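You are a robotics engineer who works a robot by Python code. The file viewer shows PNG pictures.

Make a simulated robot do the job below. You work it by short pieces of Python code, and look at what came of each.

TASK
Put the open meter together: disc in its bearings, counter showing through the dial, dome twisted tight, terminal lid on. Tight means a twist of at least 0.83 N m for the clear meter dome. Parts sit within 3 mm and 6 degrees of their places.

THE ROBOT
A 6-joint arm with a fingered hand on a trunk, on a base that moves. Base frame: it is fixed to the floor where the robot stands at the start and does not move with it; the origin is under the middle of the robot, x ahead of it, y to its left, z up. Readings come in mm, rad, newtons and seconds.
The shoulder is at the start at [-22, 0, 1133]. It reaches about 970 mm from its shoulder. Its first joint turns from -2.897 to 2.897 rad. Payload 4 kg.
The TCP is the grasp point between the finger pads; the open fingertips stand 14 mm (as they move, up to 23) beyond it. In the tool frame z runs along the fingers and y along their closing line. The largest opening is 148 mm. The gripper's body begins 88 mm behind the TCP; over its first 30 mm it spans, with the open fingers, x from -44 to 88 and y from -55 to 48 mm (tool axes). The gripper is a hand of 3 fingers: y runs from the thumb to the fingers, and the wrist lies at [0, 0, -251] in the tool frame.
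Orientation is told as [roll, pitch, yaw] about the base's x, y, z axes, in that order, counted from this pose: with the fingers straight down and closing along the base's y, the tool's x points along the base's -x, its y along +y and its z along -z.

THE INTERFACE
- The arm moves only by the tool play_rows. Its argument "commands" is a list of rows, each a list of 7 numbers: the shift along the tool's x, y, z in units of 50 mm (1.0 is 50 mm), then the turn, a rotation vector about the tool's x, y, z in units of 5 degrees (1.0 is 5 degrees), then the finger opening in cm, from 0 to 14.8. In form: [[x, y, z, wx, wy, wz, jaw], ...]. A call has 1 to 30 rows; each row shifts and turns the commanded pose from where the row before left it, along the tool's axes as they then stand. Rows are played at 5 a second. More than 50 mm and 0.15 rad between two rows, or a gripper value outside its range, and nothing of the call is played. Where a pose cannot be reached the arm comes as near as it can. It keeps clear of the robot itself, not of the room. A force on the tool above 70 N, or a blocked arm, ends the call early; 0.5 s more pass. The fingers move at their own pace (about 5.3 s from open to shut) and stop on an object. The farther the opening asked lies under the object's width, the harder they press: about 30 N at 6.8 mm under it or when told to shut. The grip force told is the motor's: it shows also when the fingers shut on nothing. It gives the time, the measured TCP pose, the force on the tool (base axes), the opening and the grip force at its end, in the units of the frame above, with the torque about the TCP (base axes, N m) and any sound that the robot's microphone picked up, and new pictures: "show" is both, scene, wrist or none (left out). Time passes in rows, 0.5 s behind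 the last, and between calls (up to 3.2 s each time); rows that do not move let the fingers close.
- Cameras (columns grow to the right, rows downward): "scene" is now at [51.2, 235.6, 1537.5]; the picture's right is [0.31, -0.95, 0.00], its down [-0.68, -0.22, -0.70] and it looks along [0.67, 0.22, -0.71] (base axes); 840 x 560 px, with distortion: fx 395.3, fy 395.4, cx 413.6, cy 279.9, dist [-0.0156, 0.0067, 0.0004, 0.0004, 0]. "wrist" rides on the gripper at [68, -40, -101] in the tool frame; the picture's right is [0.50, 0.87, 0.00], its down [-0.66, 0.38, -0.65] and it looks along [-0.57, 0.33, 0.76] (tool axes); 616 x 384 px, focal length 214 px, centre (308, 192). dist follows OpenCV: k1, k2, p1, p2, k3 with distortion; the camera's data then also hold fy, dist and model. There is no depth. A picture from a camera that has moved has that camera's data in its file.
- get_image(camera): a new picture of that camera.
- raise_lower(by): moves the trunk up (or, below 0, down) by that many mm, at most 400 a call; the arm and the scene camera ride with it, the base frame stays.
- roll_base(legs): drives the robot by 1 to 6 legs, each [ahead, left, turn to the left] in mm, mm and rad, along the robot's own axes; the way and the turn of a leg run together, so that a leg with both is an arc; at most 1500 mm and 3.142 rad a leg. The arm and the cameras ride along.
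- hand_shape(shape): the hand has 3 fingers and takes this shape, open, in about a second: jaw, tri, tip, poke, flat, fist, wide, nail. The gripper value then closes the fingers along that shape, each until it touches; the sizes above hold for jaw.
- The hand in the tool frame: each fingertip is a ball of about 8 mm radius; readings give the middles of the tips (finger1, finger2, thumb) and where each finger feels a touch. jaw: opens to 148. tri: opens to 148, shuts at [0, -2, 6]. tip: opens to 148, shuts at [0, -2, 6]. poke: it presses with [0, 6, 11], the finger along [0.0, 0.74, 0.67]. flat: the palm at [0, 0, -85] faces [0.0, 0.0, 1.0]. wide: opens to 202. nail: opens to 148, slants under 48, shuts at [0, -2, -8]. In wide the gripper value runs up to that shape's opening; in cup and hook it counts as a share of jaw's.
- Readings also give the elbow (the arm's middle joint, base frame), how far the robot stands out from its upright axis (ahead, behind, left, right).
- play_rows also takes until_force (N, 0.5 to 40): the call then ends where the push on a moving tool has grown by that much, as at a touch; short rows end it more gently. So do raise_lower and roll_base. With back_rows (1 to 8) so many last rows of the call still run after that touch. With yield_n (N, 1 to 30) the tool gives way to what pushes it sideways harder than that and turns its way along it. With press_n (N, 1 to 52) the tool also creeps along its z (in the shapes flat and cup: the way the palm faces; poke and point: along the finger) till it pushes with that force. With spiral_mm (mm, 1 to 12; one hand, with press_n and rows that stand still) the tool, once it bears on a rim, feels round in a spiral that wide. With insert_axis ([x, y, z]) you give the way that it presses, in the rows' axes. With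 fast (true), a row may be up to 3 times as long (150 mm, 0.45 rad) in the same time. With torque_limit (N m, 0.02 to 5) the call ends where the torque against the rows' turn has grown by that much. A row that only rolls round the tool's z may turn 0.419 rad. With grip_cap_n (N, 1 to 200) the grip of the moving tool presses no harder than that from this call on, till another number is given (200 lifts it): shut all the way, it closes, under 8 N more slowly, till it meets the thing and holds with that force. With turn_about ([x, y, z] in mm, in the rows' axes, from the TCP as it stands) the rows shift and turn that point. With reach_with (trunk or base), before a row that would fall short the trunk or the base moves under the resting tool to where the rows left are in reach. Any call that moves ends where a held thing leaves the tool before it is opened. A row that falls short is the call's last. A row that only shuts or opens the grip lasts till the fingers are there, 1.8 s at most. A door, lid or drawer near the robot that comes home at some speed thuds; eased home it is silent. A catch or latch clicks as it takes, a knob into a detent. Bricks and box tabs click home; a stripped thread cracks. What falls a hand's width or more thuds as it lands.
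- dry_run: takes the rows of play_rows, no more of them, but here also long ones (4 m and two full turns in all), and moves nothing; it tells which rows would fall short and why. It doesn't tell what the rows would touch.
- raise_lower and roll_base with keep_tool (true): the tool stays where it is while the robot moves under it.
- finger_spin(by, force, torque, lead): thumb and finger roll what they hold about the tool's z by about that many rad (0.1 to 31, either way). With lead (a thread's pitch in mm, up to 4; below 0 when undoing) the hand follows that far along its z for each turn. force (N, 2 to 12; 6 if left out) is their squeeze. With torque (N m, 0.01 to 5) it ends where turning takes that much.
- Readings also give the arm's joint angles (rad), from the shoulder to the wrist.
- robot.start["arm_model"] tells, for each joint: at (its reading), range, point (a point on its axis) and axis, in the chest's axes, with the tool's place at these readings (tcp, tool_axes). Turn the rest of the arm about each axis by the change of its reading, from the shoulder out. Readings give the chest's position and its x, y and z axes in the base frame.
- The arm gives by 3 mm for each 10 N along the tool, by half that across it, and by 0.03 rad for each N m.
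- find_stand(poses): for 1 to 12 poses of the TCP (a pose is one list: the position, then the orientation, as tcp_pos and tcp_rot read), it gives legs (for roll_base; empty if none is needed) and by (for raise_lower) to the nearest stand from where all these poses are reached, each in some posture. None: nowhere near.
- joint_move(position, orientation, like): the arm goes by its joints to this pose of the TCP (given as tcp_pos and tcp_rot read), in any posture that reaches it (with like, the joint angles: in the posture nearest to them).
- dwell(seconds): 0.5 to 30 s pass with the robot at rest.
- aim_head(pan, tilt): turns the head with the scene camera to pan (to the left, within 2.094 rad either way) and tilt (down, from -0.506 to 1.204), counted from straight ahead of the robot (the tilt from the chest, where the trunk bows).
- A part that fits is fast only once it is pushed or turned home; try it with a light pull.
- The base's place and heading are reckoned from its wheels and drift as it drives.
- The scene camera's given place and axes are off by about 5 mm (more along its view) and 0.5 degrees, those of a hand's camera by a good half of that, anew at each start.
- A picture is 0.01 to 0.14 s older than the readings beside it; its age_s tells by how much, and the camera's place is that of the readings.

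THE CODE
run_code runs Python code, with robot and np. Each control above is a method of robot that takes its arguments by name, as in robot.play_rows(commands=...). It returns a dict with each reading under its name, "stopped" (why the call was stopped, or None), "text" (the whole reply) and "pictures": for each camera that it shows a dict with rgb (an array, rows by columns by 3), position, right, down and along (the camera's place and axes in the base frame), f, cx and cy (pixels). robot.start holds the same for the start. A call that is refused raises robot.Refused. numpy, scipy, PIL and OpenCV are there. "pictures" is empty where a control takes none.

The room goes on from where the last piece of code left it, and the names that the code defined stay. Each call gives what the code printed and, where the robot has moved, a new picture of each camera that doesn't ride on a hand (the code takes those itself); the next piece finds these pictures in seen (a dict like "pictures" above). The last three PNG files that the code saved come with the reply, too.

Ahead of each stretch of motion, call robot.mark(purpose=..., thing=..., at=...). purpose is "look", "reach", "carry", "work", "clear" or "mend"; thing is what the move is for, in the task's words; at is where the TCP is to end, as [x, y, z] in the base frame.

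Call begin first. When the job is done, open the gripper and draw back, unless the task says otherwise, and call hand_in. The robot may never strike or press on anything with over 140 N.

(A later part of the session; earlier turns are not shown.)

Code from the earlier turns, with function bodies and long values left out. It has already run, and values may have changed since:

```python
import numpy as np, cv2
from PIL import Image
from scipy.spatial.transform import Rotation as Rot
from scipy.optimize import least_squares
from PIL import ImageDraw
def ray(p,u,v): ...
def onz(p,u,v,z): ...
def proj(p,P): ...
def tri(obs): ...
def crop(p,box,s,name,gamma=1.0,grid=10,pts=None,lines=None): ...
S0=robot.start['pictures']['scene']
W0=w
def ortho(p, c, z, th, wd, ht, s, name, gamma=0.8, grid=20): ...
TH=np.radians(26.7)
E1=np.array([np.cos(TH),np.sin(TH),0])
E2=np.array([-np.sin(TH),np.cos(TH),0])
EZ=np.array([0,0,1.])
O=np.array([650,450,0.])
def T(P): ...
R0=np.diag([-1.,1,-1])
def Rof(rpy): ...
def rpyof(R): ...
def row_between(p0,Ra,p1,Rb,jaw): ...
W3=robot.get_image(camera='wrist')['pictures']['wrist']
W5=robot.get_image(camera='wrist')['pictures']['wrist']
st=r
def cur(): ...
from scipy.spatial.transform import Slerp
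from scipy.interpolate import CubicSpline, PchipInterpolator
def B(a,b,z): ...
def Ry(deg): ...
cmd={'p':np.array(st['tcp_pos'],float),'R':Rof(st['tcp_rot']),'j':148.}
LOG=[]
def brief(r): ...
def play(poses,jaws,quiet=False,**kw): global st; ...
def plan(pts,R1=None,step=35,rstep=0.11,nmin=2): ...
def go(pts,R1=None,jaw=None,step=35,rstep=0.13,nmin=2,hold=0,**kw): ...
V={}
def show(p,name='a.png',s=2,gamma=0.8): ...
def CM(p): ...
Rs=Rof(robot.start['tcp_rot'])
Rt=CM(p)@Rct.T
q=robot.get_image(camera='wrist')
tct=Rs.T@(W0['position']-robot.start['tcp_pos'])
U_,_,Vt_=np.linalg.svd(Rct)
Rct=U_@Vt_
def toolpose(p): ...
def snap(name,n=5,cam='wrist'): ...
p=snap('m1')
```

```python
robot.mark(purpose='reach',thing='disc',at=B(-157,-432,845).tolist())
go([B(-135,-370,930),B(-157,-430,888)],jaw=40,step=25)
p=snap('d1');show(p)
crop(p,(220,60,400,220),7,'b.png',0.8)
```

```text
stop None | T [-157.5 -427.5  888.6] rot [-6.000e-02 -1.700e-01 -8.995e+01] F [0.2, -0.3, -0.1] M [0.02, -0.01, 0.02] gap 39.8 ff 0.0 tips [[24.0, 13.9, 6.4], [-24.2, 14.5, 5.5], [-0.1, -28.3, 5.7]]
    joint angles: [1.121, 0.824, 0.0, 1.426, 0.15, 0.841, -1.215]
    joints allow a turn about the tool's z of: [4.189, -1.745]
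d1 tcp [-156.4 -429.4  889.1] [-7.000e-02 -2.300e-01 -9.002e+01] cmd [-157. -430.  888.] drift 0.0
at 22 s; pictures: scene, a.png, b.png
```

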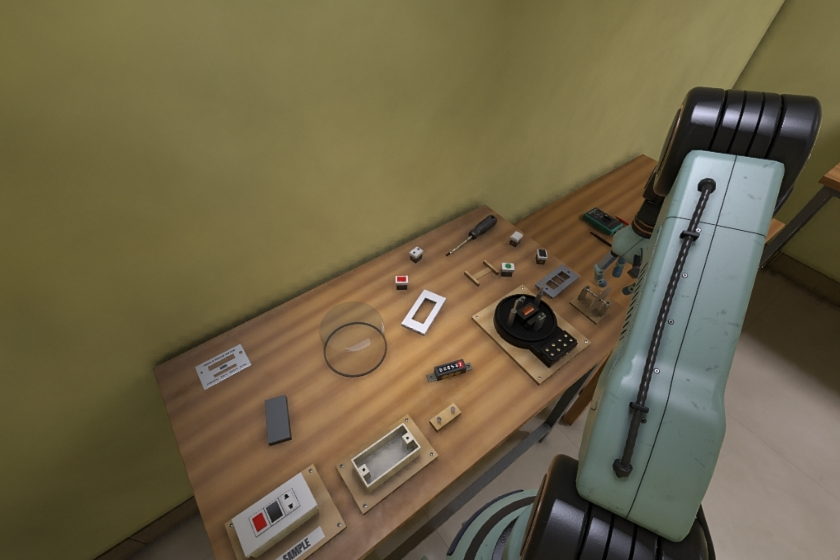

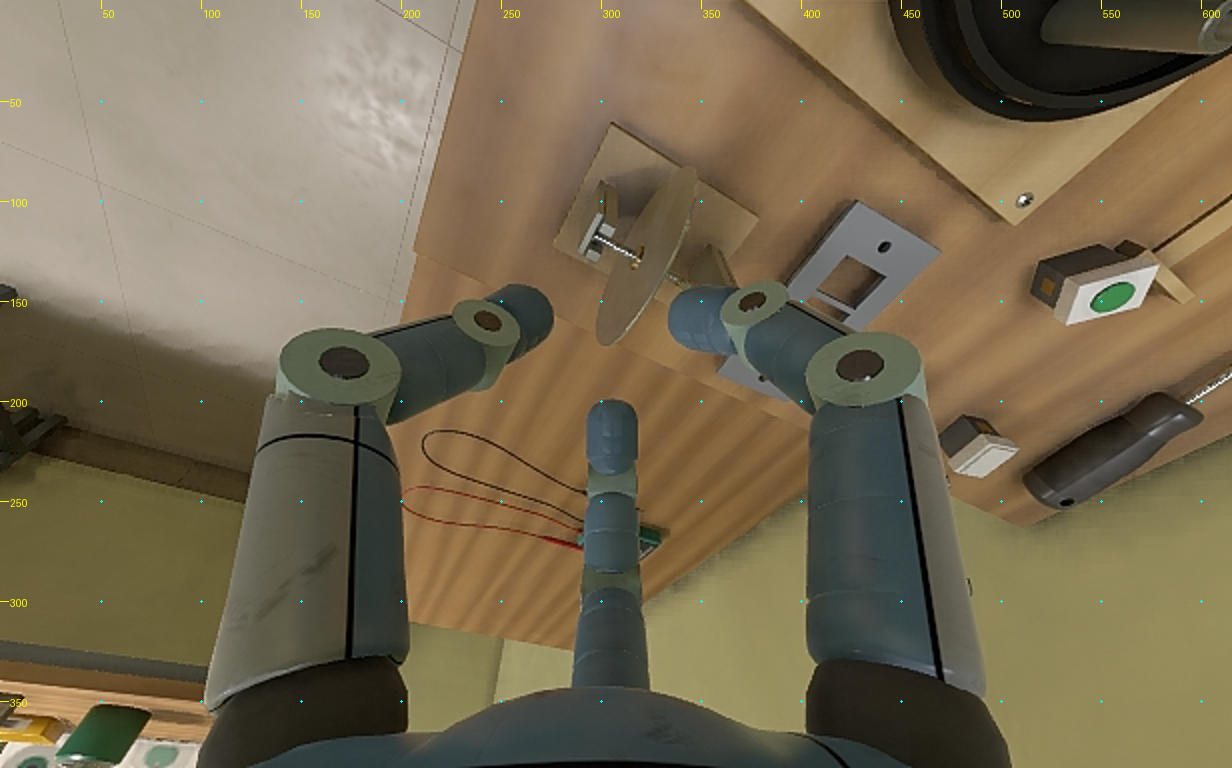

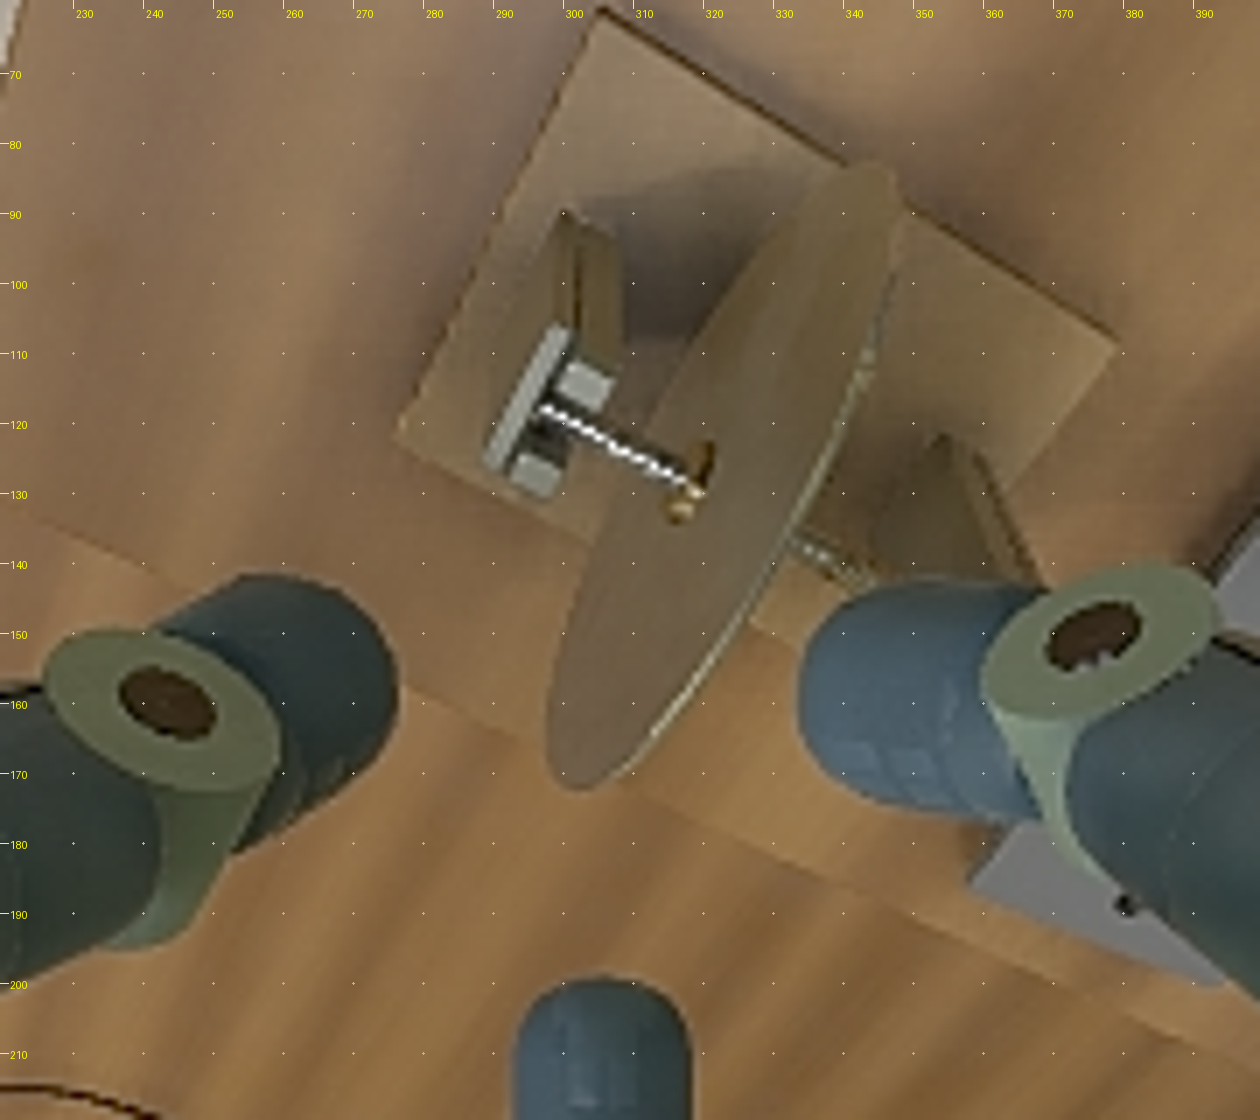

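```python
def sheet(items,name,r=9,s=14,cols=5,gamma=0.8):
    n=len(items);W=(2*r+1)*s;rows=(n+cols-1)//cols
    S=Image.new('RGB',(cols*(W+4),rows*(W+4)))
    for i,(lab,p,u,v) in enumerate(items):
        a=(255*(np.clip(np.asarray(p['rgb'],float),0,255)/255)**gamma).astype(np.uint8)
        g=(np.arange(W)+0.5-W/2)/s
        t=cv2.remap(a,*[m.astype(np.float32) for m in np.meshgrid(u+g,v+g)],cv2.INTER_CUBIC)
        im=Image.fromarray(t);d=ImageDraw.Draw(im);c=W/2
        for k in range(-r,r+1):
            L=2 if k%5 else 5
            if k: d.line([(c+k*s,c-L),(c+k*s,c+L)],fill=(0,255,255));d.line([(c-L,c+k*s),(c+L,c+k*s)],fill=(0,255,255))
        d.ellipse([c-2,c-2,c+2,c+2],outline=(255,0,255))
        d.text((2,2),'%s %.1f %.1f'%(lab,u,v),fill=(255,255,0))
        S.paste(im,((i%cols)*(W+4),(i//cols)*(W+4)))
    S.save(name)
m1,d1=V['m1'],V['d1']
for nm,q in (('W0',W0),('W3',W3),('W5',W5)):
    q['tcp'],q['R']=toolpose(q);q['tips']=np.array(robot.start['fingertips']);V[nm]=q
crop(W5,(0,0,290,160),5,'a.png',0.9)
crop(m1,(300,60,600,270),5,'b.png',0.9)
crop(d1,(380,70,616,260),6,'c.png',0.9)
```

```text
at 22 s; pictures: a.png, b.png, c.png
```

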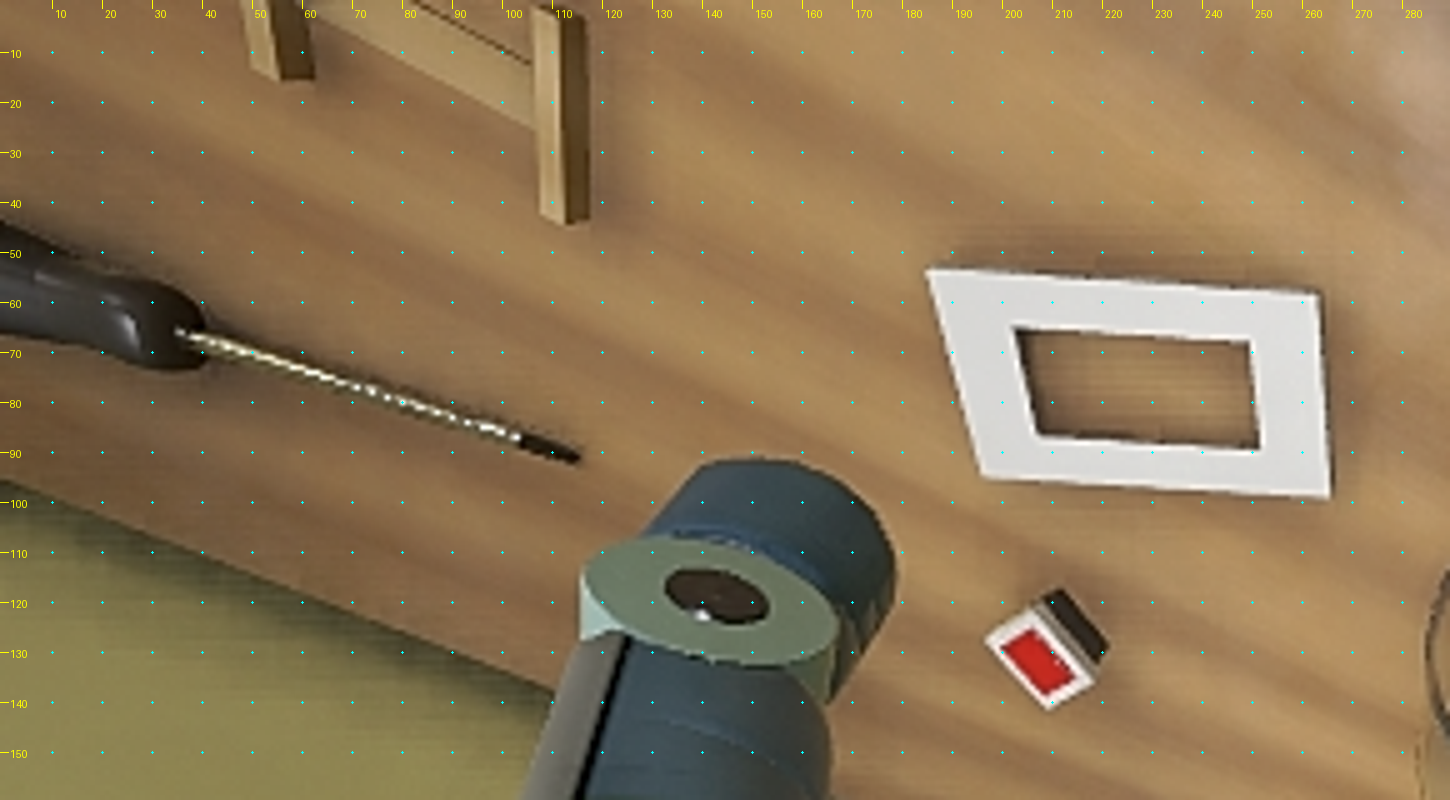

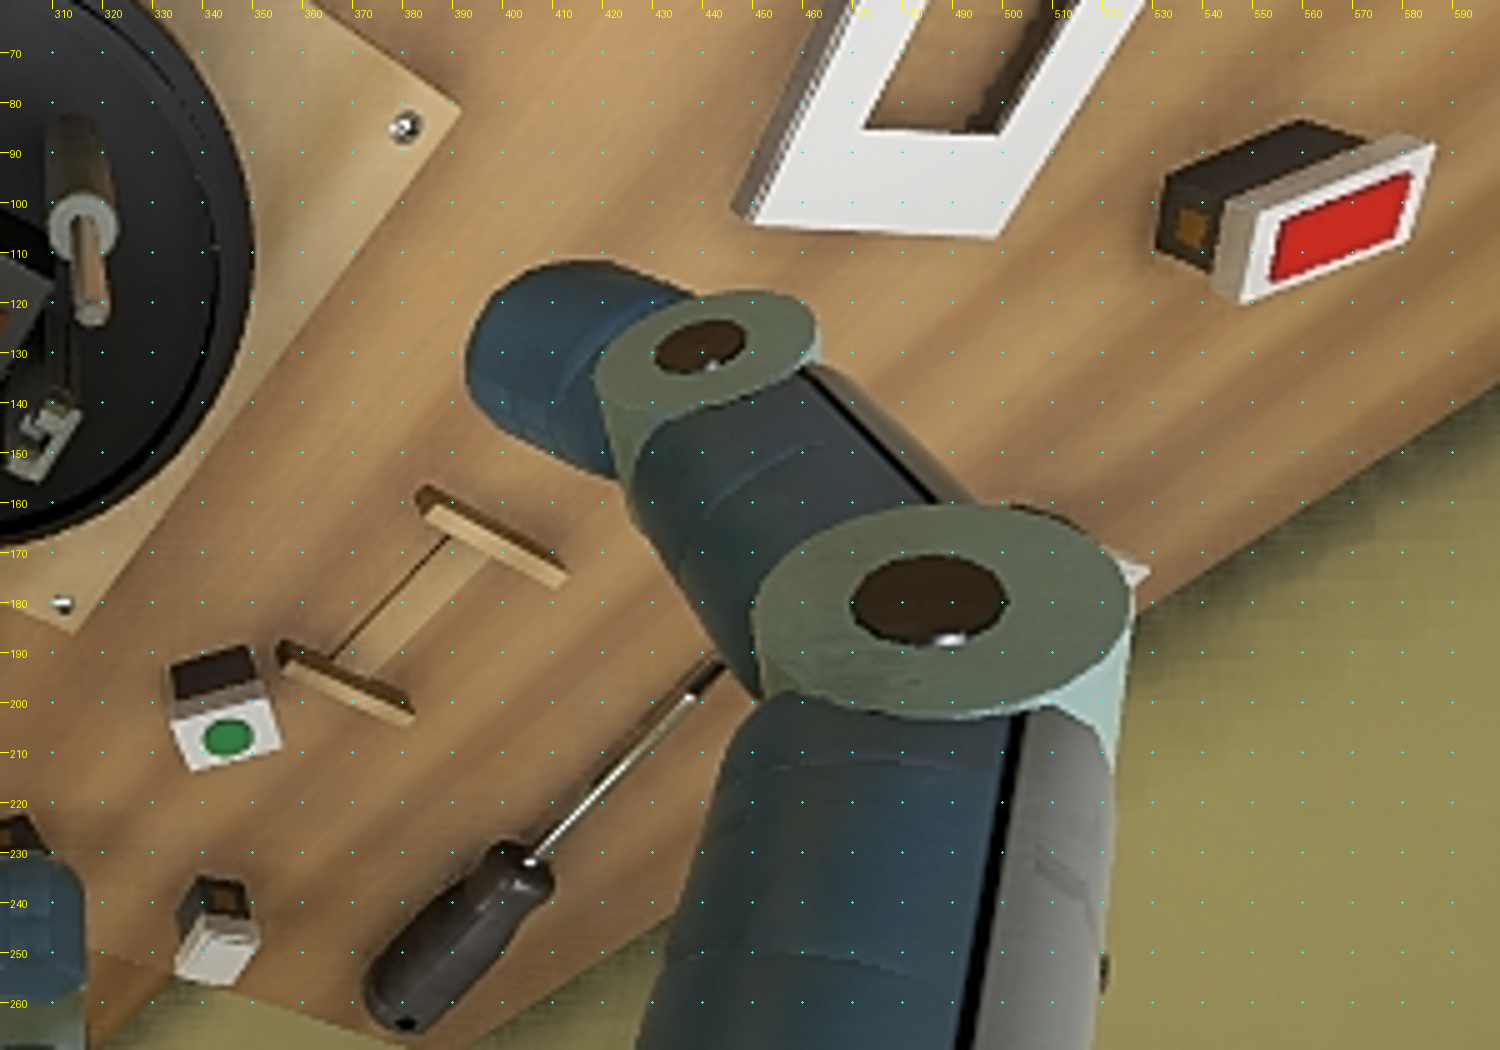

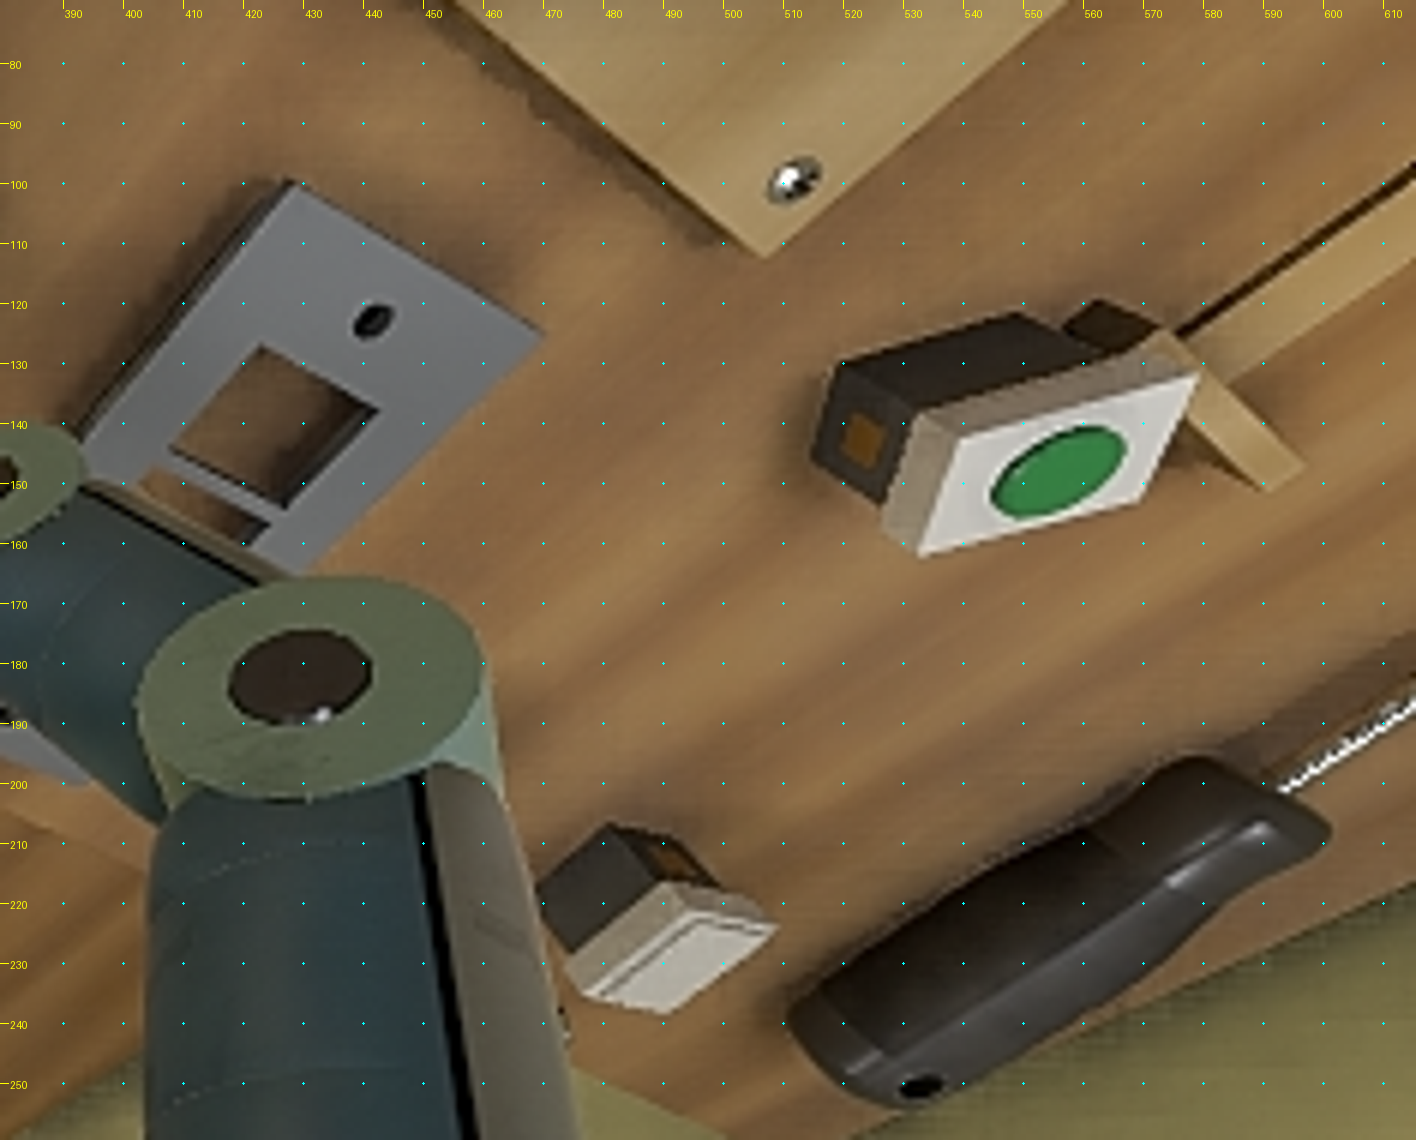

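```python
OBS={'cA':{'W5':(184.6,53.6),'m1':(450,104.2)},'cB':{'W5':(196.2,94.8),'m1':(499,107)},'ciA':{'W5':(202.2,64.6),'m1':(471.8,85.3)},'ciB':{'W5':(206.8,86.6),'m1':(499.6,86.4)},
'red':{'W5':(207.2,132.3),'m1':(567.8,104.9)},'HL':{'W5':(110.2,43.4),'m1':(412,176.2)},'HR':{'W5':(52.5,14.8),'m1':(381.3,203.5),'d1':(593.7,149.3)},
'green':{'m1':(345.2,207),'d1':(555.8,148.1)},'g1':{'m1':(338,213.6),'d1':(532.4,162)},'g2':{'m1':(356,209),'d1':(569.5,152.8)},
'bc_fr':{'m1':(314.2,186.3),'d1':(506.8,112.5),'W3':(138.5,88.3)},'b_fr':{'m1':(312.2,180.8),'d1':(511.8,99.5),'W3':(143.8,85.4),'W0':(309.9,242.2)},
'b_fl':{'m1':(380.6,85.1),'W3':(237.2,122.7),'W0':(360.5,244.2)},'bc_fl':{'m1':(391.6,81.8),'W3':(241.2,128.3)},
'ghole':{'m1':(278,192),'d1':(441.6,122.9),'W0':(294.4,234.8)},'gc':{'m1':(295.7,192.7),'d1':(470.4,125.3)},'sdh':{'m1':(380.7,264.2),'d1':(533,250.4)},
's_fl':{'m1':(238.8,183.6),'d1':(379.3,109.3)},'s_nl':{'m1':(195.2,167.2),'d1':(304.6,61.5),'W0':(287.5,196.5)},
'shL':{'m1':(316.2,105),'W3':(210.2,91),'W0':(357.6,250.5)},'shR':{'m1':(276.4,175.2),'W3':(140.2,61.6),'W0':(325,249.5)},
'pinL':{'m1':(317.8,122.3),'W3':(200.6,99.9),'W0':(361,263.3)},'pinR':{'m1':(273.2,197.3),'W3':(121.7,67.8),'W0':(325.8,262.5)},
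'k_nl':{'m1':(287.3,103.2),'W3':(204.4,65.6)},'k_nr':{'m1':(268.4,142.4),'W3':(166.2,48.4)},'k_fr':{'m1':(289.6,152.8),'W3':(165.2,68.6)},'k_fl':{'m1':(310.5,116),'W3':(202.3,84)},
'j_nl':{'m1':(270.4,94),'W3':(205.9,51.8)},'j_fl':{'m1':(279.6,99),'W3':(205.1,59.8)},'j_nr':{'m1':(253,135.2),'W3':(166.6,33.2)},'j_fr':{'m1':(261.2,139.3),'W3':(166.1,42)},
}
TIP={'d1':{0:[(333.4,159),(334.5,152),(338,146.7),(344,143.3),(335,166.5),(339.5,171.8)],1:[(292.8,211),(295,204),(300,200),(305.5,198.8),(311,200),(316,204),(318.3,211)],2:[(258,141.5),(265,142.8),(271,146.8),(275,152.5),(276.4,158.5),(275.2,165)]},
'm1':{0:[(392.6,133),(394.3,124),(399,117),(406,113),(414,111.5),(395,141)]},
'W5':{2:[(153,91.2),(162,92.7),(170,97.3),(176,104.5),(178.7,113)]}}
def edge_refine(p,u,v,n,L=2.5):
    t=np.arange(-L-1,L+1.01,0.25);n=np.array(n,float)/np.linalg.norm(n);tg=np.array([-n[1],n[0]])
    pr=np.mean([cv2.remap(np.asarray(p['rgb'],np.float32),(u+t*n[0]+k*tg[0]).astype(np.float32)[None],(v+t*n[1]+k*tg[1]).astype(np.float32)[None],cv2.INTER_CUBIC)[0] for k in (-1,-0.5,0,0.5,1)],0)
    g=np.linalg.norm(pr[4:]-pr[:-4],axis=1);tt=t[2:-2];i=int(np.argmax(g))
    sl=slice(max(0,i-3),i+4);wt=np.maximum(g[sl]-0.6*g[i],0);x=(wt*tt[sl]).sum()/wt.sum()
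    return u+x*n[0],v+x*n[1],g[i]
def fitcirc(P):
    P=np.array(P);A=np.c_[2*P,np.ones(len(P))];s=np.linalg.lstsq(A,(P**2).sum(1),rcond=None)[0];return s[:2],np.sqrt(s[2]+s[:2]@s[:2])
for vn in TIP:
    for i in TIP[vn]:
        c,rr=fitcirc(TIP[vn][i]);TIP[vn][i]=[edge_refine(V[vn],u,v,np.array([u,v])-c,1.5)[:2] for u,v in TIP[vn][i]]
CAL=np.zeros(6);DV={}
def cam(vn,cal=None,dv=None):
    p=V[vn];cal=CAL if cal is None else cal
    R,t=p['R'],p['tcp']
    dv=DV.get(vn) if dv is None else dv
    if dv is not None: R=Rot.from_rotvec(dv[3:]*1e-3).as_matrix()@R;t=t+dv[:3]
    C=R@Rct@Rot.from_rotvec(cal[3:]*1e-3).as_matrix()
    return dict(rgb=p['rgb'],position=t+R@(tct+cal[:3]),right=C[:,0],down=C[:,1],along=C[:,2],f=p['f'],cx=307.5,cy=191.5,tcp=t,R=R)
LOOSE={'W0','W3'}
def BA(usetips=True,verbose=True):
    global CAL,DV,PT
    vs=sorted({v for o in OBS.values() for v in o});ks=[k for k in OBS if len(OBS[k])>1]
    X0=np.array([tri([(cam(v),*uv) for v,uv in OBS[k].items()])[0] for k in ks])
    def res(x,det=False):
        cal=x[:6];rt=x[6];dv=x[7:7+6*len(vs)].reshape(-1,6);X=x[7+6*len(vs):].reshape(-1,3)
        out=[cal[:3]/3,cal[3:]/6,[(rt-8.2)/0.5]];D={}
        for i,v in enumerate(vs):
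            c=cam(v,cal,dv[i]);idx=[j for j,k in enumerate(ks) if v in OBS[k]]
            if idx:
                e=proj(c,X[idx])-np.array([OBS[ks[j]][v] for j in idx]);out.append(e.ravel()/0.35)
                for j,ee in zip(idx,e): D[(ks[j],v)]=ee
            out.append(dv[i]/(np.array([10,10,1,2,2,15]) if v in LOOSE else np.array([.3,.3,.3,1,1,1])))
        if usetips:
            C=Rct@Rot.from_rotvec(cal[3:]*1e-3).as_matrix()
            for vn in TIP:
                for i,P_ in TIP[vn].items():
                    d=np.c_[(np.array(P_)-[307.5,191.5])/214.1,np.ones(len(P_))]@C.T;d/=np.linalg.norm(d,axis=1)[:,None]
                    e=np.linalg.norm(np.cross(V[vn]['tips'][i]-tct-cal[:3],d),axis=1)-rt;out.append(e/0.8);D[('tip',vn,i)]=e
        return D if det else np.concatenate(out)
    x0=np.r_[CAL,8.2,np.concatenate([DV.get(v,np.zeros(6)) for v in vs]),X0.ravel()]
    s=least_squares(res,x0,loss='soft_l1',f_scale=2)
    sd=np.sqrt(np.diag(np.linalg.inv(s.jac.T@s.jac)))
    CAL=s.x[:6];DV={v:s.x[7+6*i:13+6*i] for i,v in enumerate(vs)};PT=dict(zip(ks,s.x[7+6*len(vs):].reshape(-1,3)))
    print('cal',s.x[:7].round(2),'sd',sd[:7].round(2),'cost',round(s.cost,1),len(s.fun)-len(s.x))
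    if verbose:
        for v in vs: print(v,DV[v].round(2))
        for k,e in res(s.x,True).items():
            if np.abs(e).max()>0.6: print('  big',k,e.round(2))
BA(False);BA(True)
for k in PT: print(k,T(PT[k]))
```

```text
cal [ 3.52  0.72 -0.04 -7.36 -6.2   3.22  8.2 ] sd [1.05 1.06 3.   2.29 3.35 2.2  0.5 ] cost 80.3 53
W0 [ 0.3   3.73  0.51  0.96 -0.29 15.45]
W3 [ 0.42  2.77  0.15 -1.06 -0.54  2.49]
W5 [-0.01 -0.02 -0.03  0.02  0.18 -0.09]
d1 [ 0.06  0.04 -0.18 -0.18 -0.26  0.24]
m1 [-0.05 -0.02  0.15 -0.06  0.16 -0.41]
  big ('s_fl', 'm1') [0.35 0.98]
  big ('s_nl', 'm1') [-7.26 -4.3 ]
cal [ 2.81  2.37  2.96 -6.21 -5.6   0.03  8.38] sd [0.49 0.45 0.79 2.03 2.94 1.45 0.21] cost 87.2 83
W0 [ 2.08  2.17  0.54  1.06 -0.21 14.97]
W3 [ 1.37  1.17 -0.   -0.66  0.1   3.21]
W5 [ 0.05 -0.08 -0.   -0.12 -0.04 -0.26]
d1 [ 0.19  0.   -0.11 -0.13 -0.43 -0.03]
m1 [-0.26  0.08  0.07 -0.06  0.36 -0.11]
  big ('s_fl', 'm1') [0.33 0.9 ]
  big ('s_nl', 'm1') [-7.48 -4.3 ]
  big ('tip', 'd1', 0) [-0.63 -0.36 -0.16  0.07 -0.16 -0.  ]
  big ('tip', 'd1', 1) [ 0.98  0.83  0.32 -0.12 -0.07  0.12  0.1 ]
  big ('tip', 'd1', 2) [ 1.36  0.74  0.4   0.12 -0.08 -0.21]
cA [  78.5 -147.   785.4]
cB [ 132.  -120.   785.4]
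ciA [  80.8 -121.2  785.8]
ciB [ 108.7 -106.7  786.7]
red [179.1 -83.6 803.7]
HL [ 119.7 -244.   787.3]
HR [ 119.9 -310.5  788.3]
green [  57.5 -332.2  807.4]
g1 [  57.2 -351.2  806.2]
g2 [  75.8 -328.   806.5]
bc_fr [   2.4 -333.6  788.1]
b_fr [  -6.5 -325.   788.9]
b_fl [  -8.5 -171.6  788.1]
bc_fl [   1.  -163.1  784.8]
ghole [ -42.7 -370.2  790.4]
gc [ -17.3 -358.   790.5]
sdh [ 219.8 -430.3  809. ]
s_fl [-100.6 -390.5  785.1]
s_nl [-178.8 -392.5  780. ]
shL [ -73.2 -206.9  854.2]
shR [ -72.6 -291.9  856.4]
pinL [ -73.4 -206.5  891. ]
pinR [ -72.1 -292.2  891.6]
k_nl [ -94.  -225.2  832.7]
k_nr [ -93.5 -272.9  833.2]
k_fr [ -67.4 -273.6  832.7]
k_fl [ -68.  -225.2  831.7]
j_nl [-111.5 -225.4  832.8]
j_fl [-102.2 -224.6  834.7]
j_nr [-111.2 -273.1  833.2]
j_fr [-101.9 -272.1  835.5]
at 22 s; pictures: none, as the robot has not moved
```

```python
del OBS['s_nl']['m1']
BA(True,False)
c1,c2=cam('d1'),cam('m1')
outl=[(303,172.2),(299,169.5),(297.5,163),(298.5,153),(302,142),(308,128.5),(314,116.5),(322,103.5),(330,93),(337,85.5),(343.5,82.3),(347.3,86),(348.2,93),(346.8,103),(343,115),(337,128.5),(330.5,141.5),(323,153),(315,163.5),(308.5,170)]
outl=[edge_refine(c1,u,v,np.array([[0,1],[-1,0]])@(np.array(outl[(i+1)%len(outl)])-np.array(outl[i-1])),1.0)[:2] for i,(u,v) in enumerate(outl)]
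out2=[(179.5,228.3),(178.6,224),(181,215),(185,205),(190,194),(196,183.5),(201,178),(202.8,181),(201,191),(197,202),(191,213),(185,222.5)]
def discpts(x,n=400,side=0):
    a=np.linspace(0,2*np.pi,n);ax=E1*np.cos(x[4])+E2*np.sin(x[4]);lat=np.cross(EZ,ax)
    return B(*x[:3])+side*ax+x[3]*(np.cos(a)[:,None]*lat+np.sin(a)[:,None]*EZ)
def hull_dist(c,P3,pts):
    h=cv2.convexHull(proj(c,P3).astype(np.float32))
    return np.array([cv2.pointPolygonTest(h,(float(u),float(v)),True) for u,v in pts])
def rs(x):
    P3=np.r_[discpts(x,side=.75),discpts(x,side=-.75)]
    return np.r_[hull_dist(c1,P3,outl),0.6*hull_dist(c2,P3,out2)]
s=least_squares(rs,[-154,-420,826,35,0.01],diff_step=1e-4,x_scale=[1,1,1,1,.02]);DISC=s.x;print(s.x.round(3),s.fun.round(1))
crop(c1,(270,70,390,180),10,'a.png',0.8,lines=[proj(c1,discpts(s.x))])
for k,o in {'plateL':[(c1,299.8,106.3),(c2,174.3,193.6)],'plateR':[(c1,289.7,126.3),(c2,172.6,202)],'hub':[(c1,320,129.3),(c2,190.5,201.3)]}.items():
    Q,e=tri(o);print(k,T(Q),e)
crop(cam('W3'),(160,22,215,100),15,'b.png',0.7,grid=5)
crop(c2,(238,90,322,160),15,'c.png',0.7,grid=5)
```

```text
cal [ 2.2   1.65  2.65 -3.76  1.8  -2.45  8.36] sd [0.48 0.44 0.78 1.99 2.76 1.4  0.21] cost 19.4 81
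[-1.49382e+02 -4.20270e+02  8.23860e+02  3.72770e+01  1.90000e-02] [-0.6 -0.1  0.3  0.1  0.3 -0.5 -0.   0.2  1.   0.3 -0.3 -0.4  1.3 -0.3
 -0.7 -0.1 -0.3  0.5  1.1  0.4 -0.2 -0.2 -0.3 -0.3 -0.3 -0.3 -0.2  0.
 -0.6 -0.7 -0.3  0.1]
plateL [-172.2 -411.5  826.1] [0.4, 0.4]
plateR [-171.7 -428.8  826.8] [0.4, 0.4]
hub [-150.  -419.3  823.9] [1.5, 1.5]
at 22 s; pictures: a.png, b.png, c.png
```

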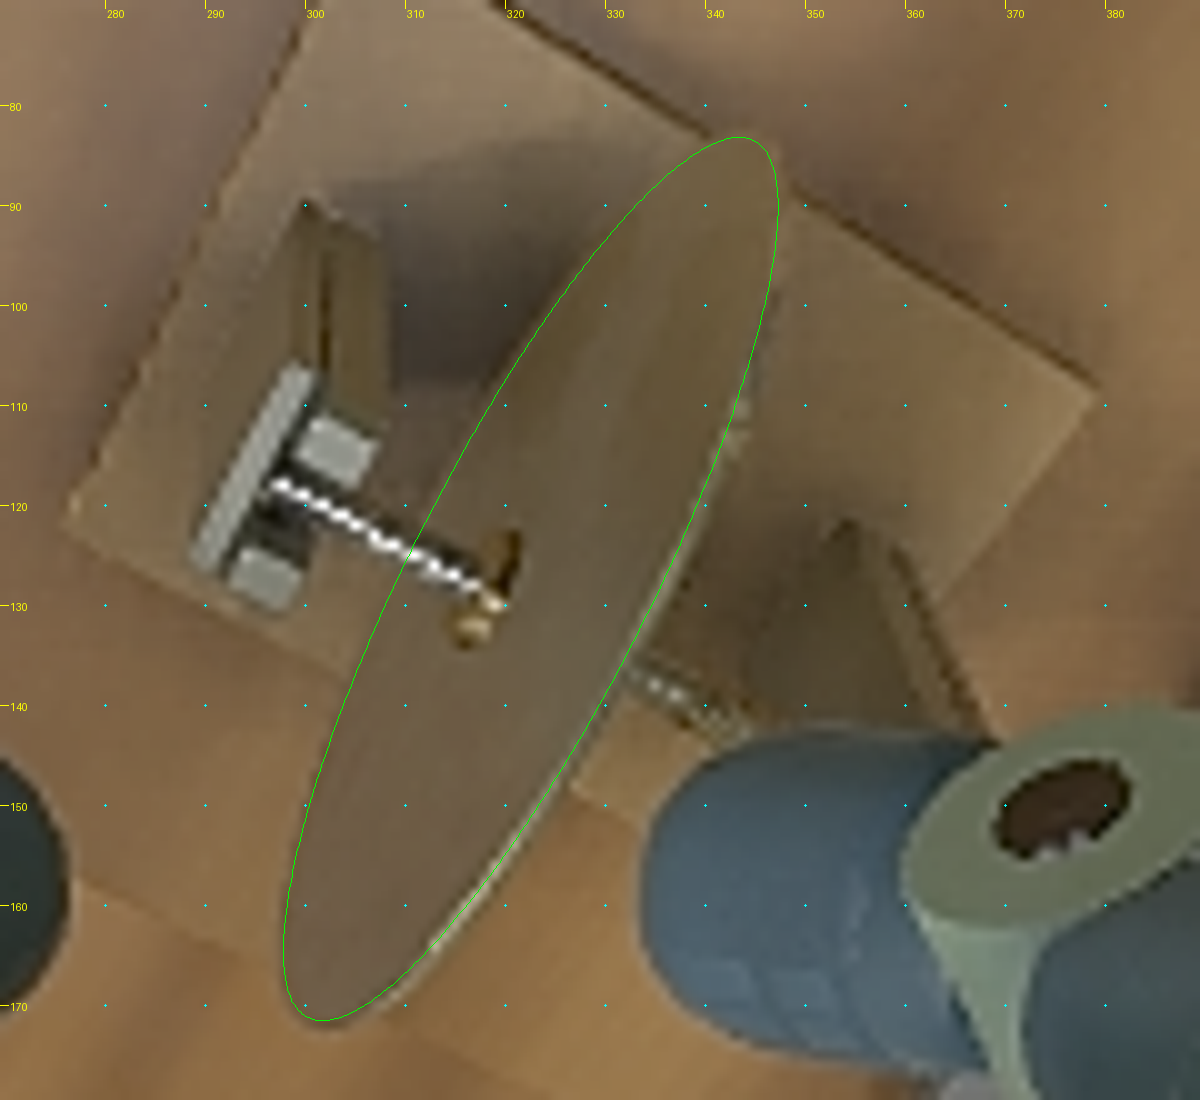

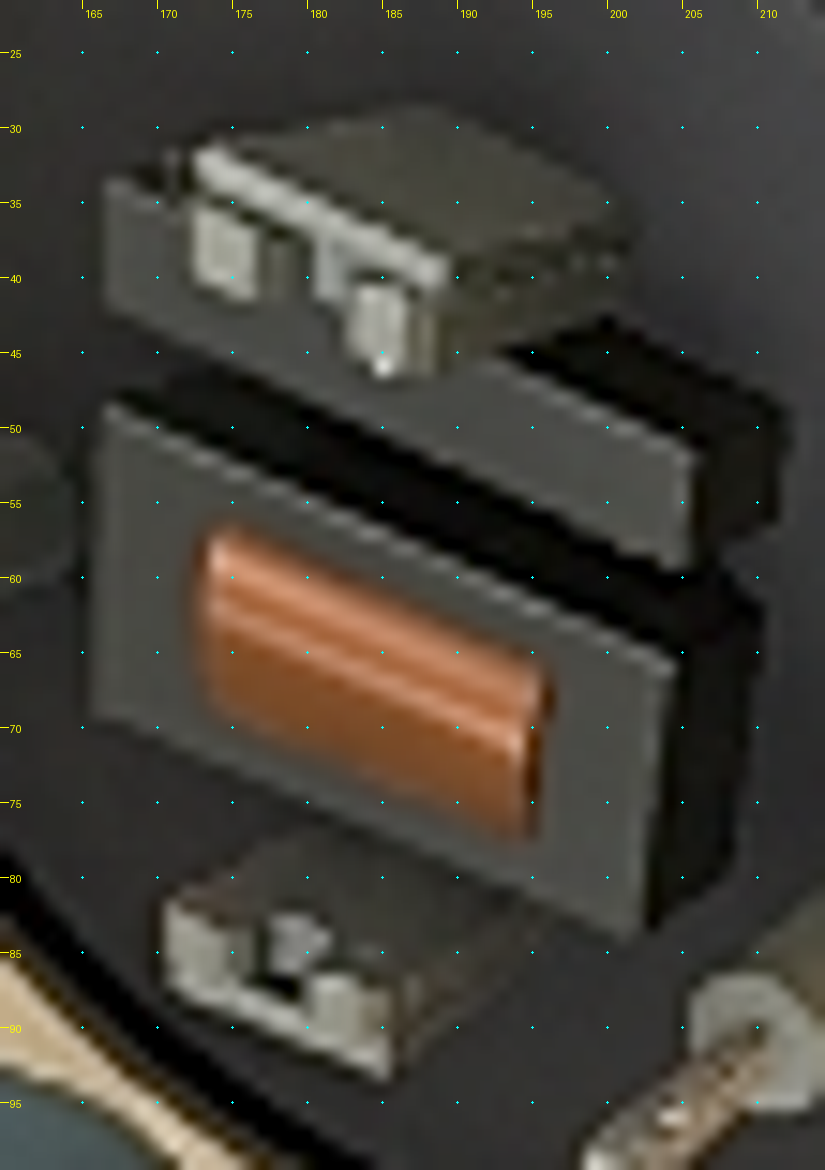

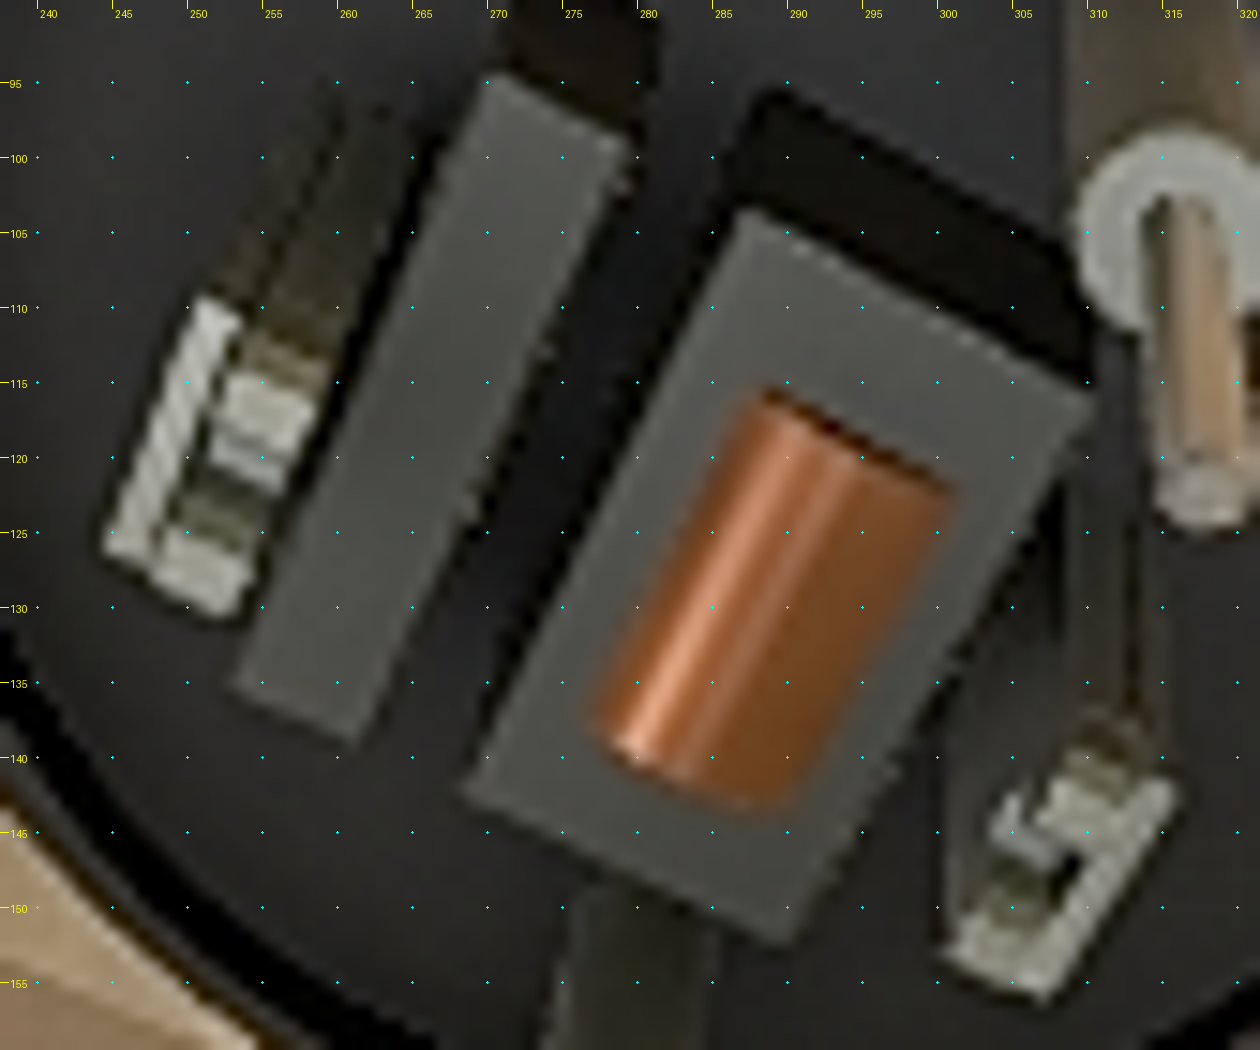

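```python
OBS.update({'np_l':{'m1':(250.7,108.9),'W3':(189.6,38.6)},'np_r':{'m1':(244.3,126.3),'W3':(172.7,30.7)},'fp_l':{'m1':(316.5,142),'W3':(185.6,93.8)},'fp_r':{'m1':(307.3,156.3),'W3':(170.3,87.3)}})
BA(True,True)
for k in PT:
    if k[0] in 'nfkjpsb':print(k,T(PT[k]))
c1=cam('d1')
for uv in [(304.6,61.5),(379.3,109.3),(276,121.5)]: print(T(onz(c1,*uv,783)))
c2=cam('m1')
for uv in [(391.6,81.8),(314.2,186.3),(270,0)]: print(T(onz(c2,*uv,785)))
```

```text
cal [ 2.17  1.64  2.64 -3.6   1.96 -2.51  8.36] sd [0.48 0.43 0.78 1.98 2.75 1.4  0.21] cost 20.1 85
W0 [ 5.79  1.81  0.56  0.79 -0.19 14.21]
W3 [ 1.85  0.62  0.09  0.13 -0.26  4.62]
W5 [ 0.09 -0.09  0.02 -0.18 -0.22 -0.22]
d1 [ 0.05 -0.05  0.08  0.09 -0.29 -0.31]
m1 [-0.14  0.13 -0.16  0.05  0.36  0.57]
  big ('tip', 'd1', 1) [ 0.8   0.7   0.27 -0.07  0.07  0.34  0.35]
  big ('tip', 'd1', 2) [ 1.3   0.65  0.31  0.04 -0.13 -0.2 ]
  big ('tip', 'W5', 2) [-0.3  -0.59 -0.63 -0.64 -0.35]
bc_fr [   3.3 -331.9  787.8]
b_fr [  -5.8 -323.3  788.8]
b_fl [  -8.5 -170.4  788.2]
bc_fl [   3.  -161.9  780.6]
sdh [ 221.9 -427.6  809.1]
s_fl [ -99.4 -390.1  782.9]
s_nl [-179.8 -391.6  783.3]
shL [ -73.1 -206.3  854.6]
shR [ -71.9 -291.   856.6]
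pinL [ -73.4 -206.   891.5]
pinR [ -71.4 -291.3  891.8]
k_nl [ -93.6 -224.7  832.6]
k_nr [ -92.8 -272.4  833. ]
k_fr [ -66.7 -272.8  832.6]
k_fl [ -67.6 -224.6  831.4]
j_nl [-111.2 -225.1  832.7]
j_fl [-101.9 -224.2  834.6]
j_nr [-110.4 -272.7  833. ]
j_fr [-101.1 -271.7  835.3]
np_l [-121.6 -240.   849.5]
np_r [-121.1 -258.9  849.4]
fp_l [ -53.7 -237.2  852.7]
fp_r [ -52.1 -258.1  849. ]
[-179.8 -391.6  783. ]
[ -99.2 -390.2  783. ]
[-178.8 -450.3  783. ]
[   1.  -161.8  785. ]
[   4.6 -334.   785. ]
[-143.4 -166.9  785. ]
at 22 s; pictures: none, as the robot has not moved
```

```python
def toolray(u,v):
    C=Rct@Rot.from_rotvec(CAL[3:]*1e-3).as_matrix();d=C@np.array([(u-307.5)/214.1,(v-191.5)/214.1,1]);return tct+CAL[:3],d/np.linalg.norm(d)
def onplane(u,v,n,off):
    o,d=toolray(u,v);n=np.array(n);return o+d*(off-o@n)/(d@n)
n1=np.array([.5,-.866,0]);r1=np.array([.866,.5,0])
for nm,a,b,c,d_ in [('open',(142.8,118.8),(129,180),(464.5,120),(480,180)),('107',(181.3,135.7),(110.8,179.5),(439.7,129),(485.3,179.8)),('40',(243.5,160),(171.5,181),(375.7,150.5),(429.5,182))]:
    A=onplane(*a,[1,0,0],9.5);Bq=onplane(*b,[1,0,0],10.5);Cq=onplane(*c,n1,9.5);Dq=onplane(*d_,n1,10.5)
    print(nm,'thumb dip r,z',(-A[1]).round(1),A[2].round(1),'pip',(-Bq[1]).round(1),Bq[2].round(1),'| f1 dip',(Cq@r1).round(1),Cq[2].round(1),'pip',(Dq@r1).round(1),Dq[2].round(1))
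crop(seen['scene'],(570,200,680,330),10,'a.png',0.8)
```

```text
open thumb dip r,z 77.0 -17.9 pip 64.5 -49.1 | f1 dip 76.8 -17.8 pip 65.2 -49.2
107 thumb dip r,z 63.1 -17.9 pip 67.8 -51.0 | f1 dip 68.4 -16.7 pip 66.3 -49.7
40 thumb dip r,z 37.4 -15.8 pip 55.4 -43.7 | f1 dip 43.0 -11.9 pip 53.9 -43.0
at 22 s; pictures: a.png
```

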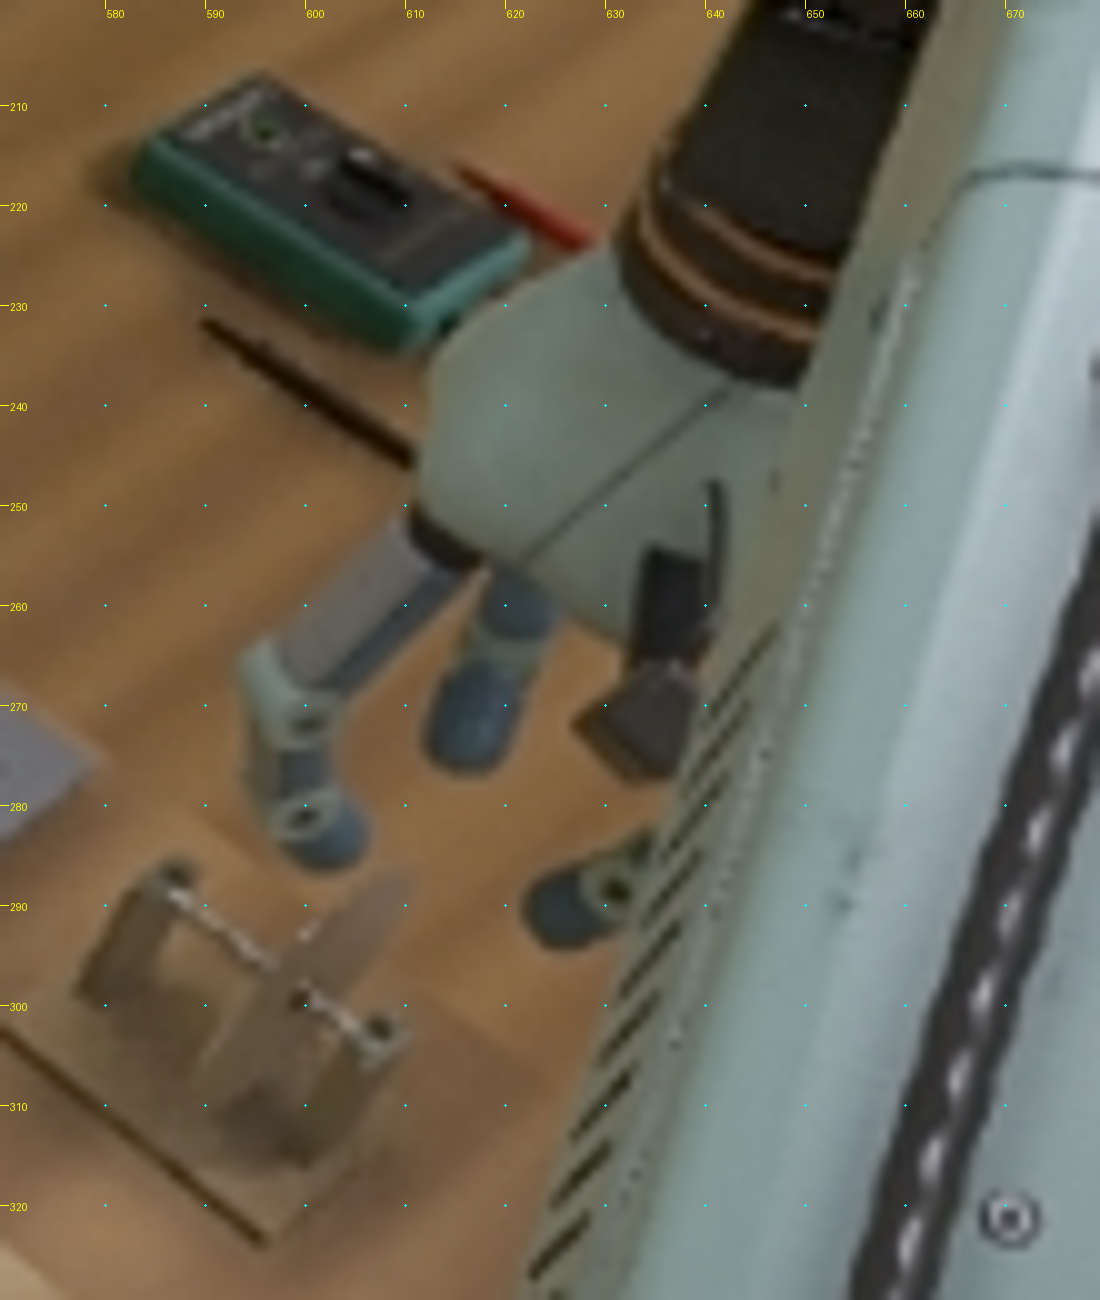

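```python
def rebase(p): cmd['p'],cmd['R']=p['tcp'].copy(),p['R'].copy()
rebase(V['d1'])
YT=1.05
robot.mark(purpose='reach',thing='disc',at=B(-146.4,-420.2,856).tolist())
go([B(-147.5,-421,877),B(-146.4,-420.2,856)],Ry(-90+YT),jaw=24,step=9)
p=snap('d2');c=cam('d2')
crop(c,(220,80,400,260),7,'b.png',0.8,lines=[proj(c,discpts(DISC))],pts=proj(c,p['tcp']+p['tips']@p['R'].T))
```

```text
stop None | T [-147.9 -419.2  857.5] rot [  0.23   0.34 -88.87] F [0.0, -0.8, 0.7] M [0.0, -0.03, 0.01] gap 24.6 ff 0.2 tips [[16.9, 9.5, 6.2], [-16.6, 9.7, 5.9], [-0.1, -20.0, 6.0]]
    joint angles: [1.096, 0.869, 0.0, 1.44, 0.166, 0.785, -1.227]
    joints allow a turn about the tool's z of: [4.189, -1.745]
d2 tcp [-148.4 -418.7  857.4] [  0.25   0.26 -88.99] cmd [-146.4 -420.2  856. ] drift 0.0
at 23 s; pictures: scene, b.png
```

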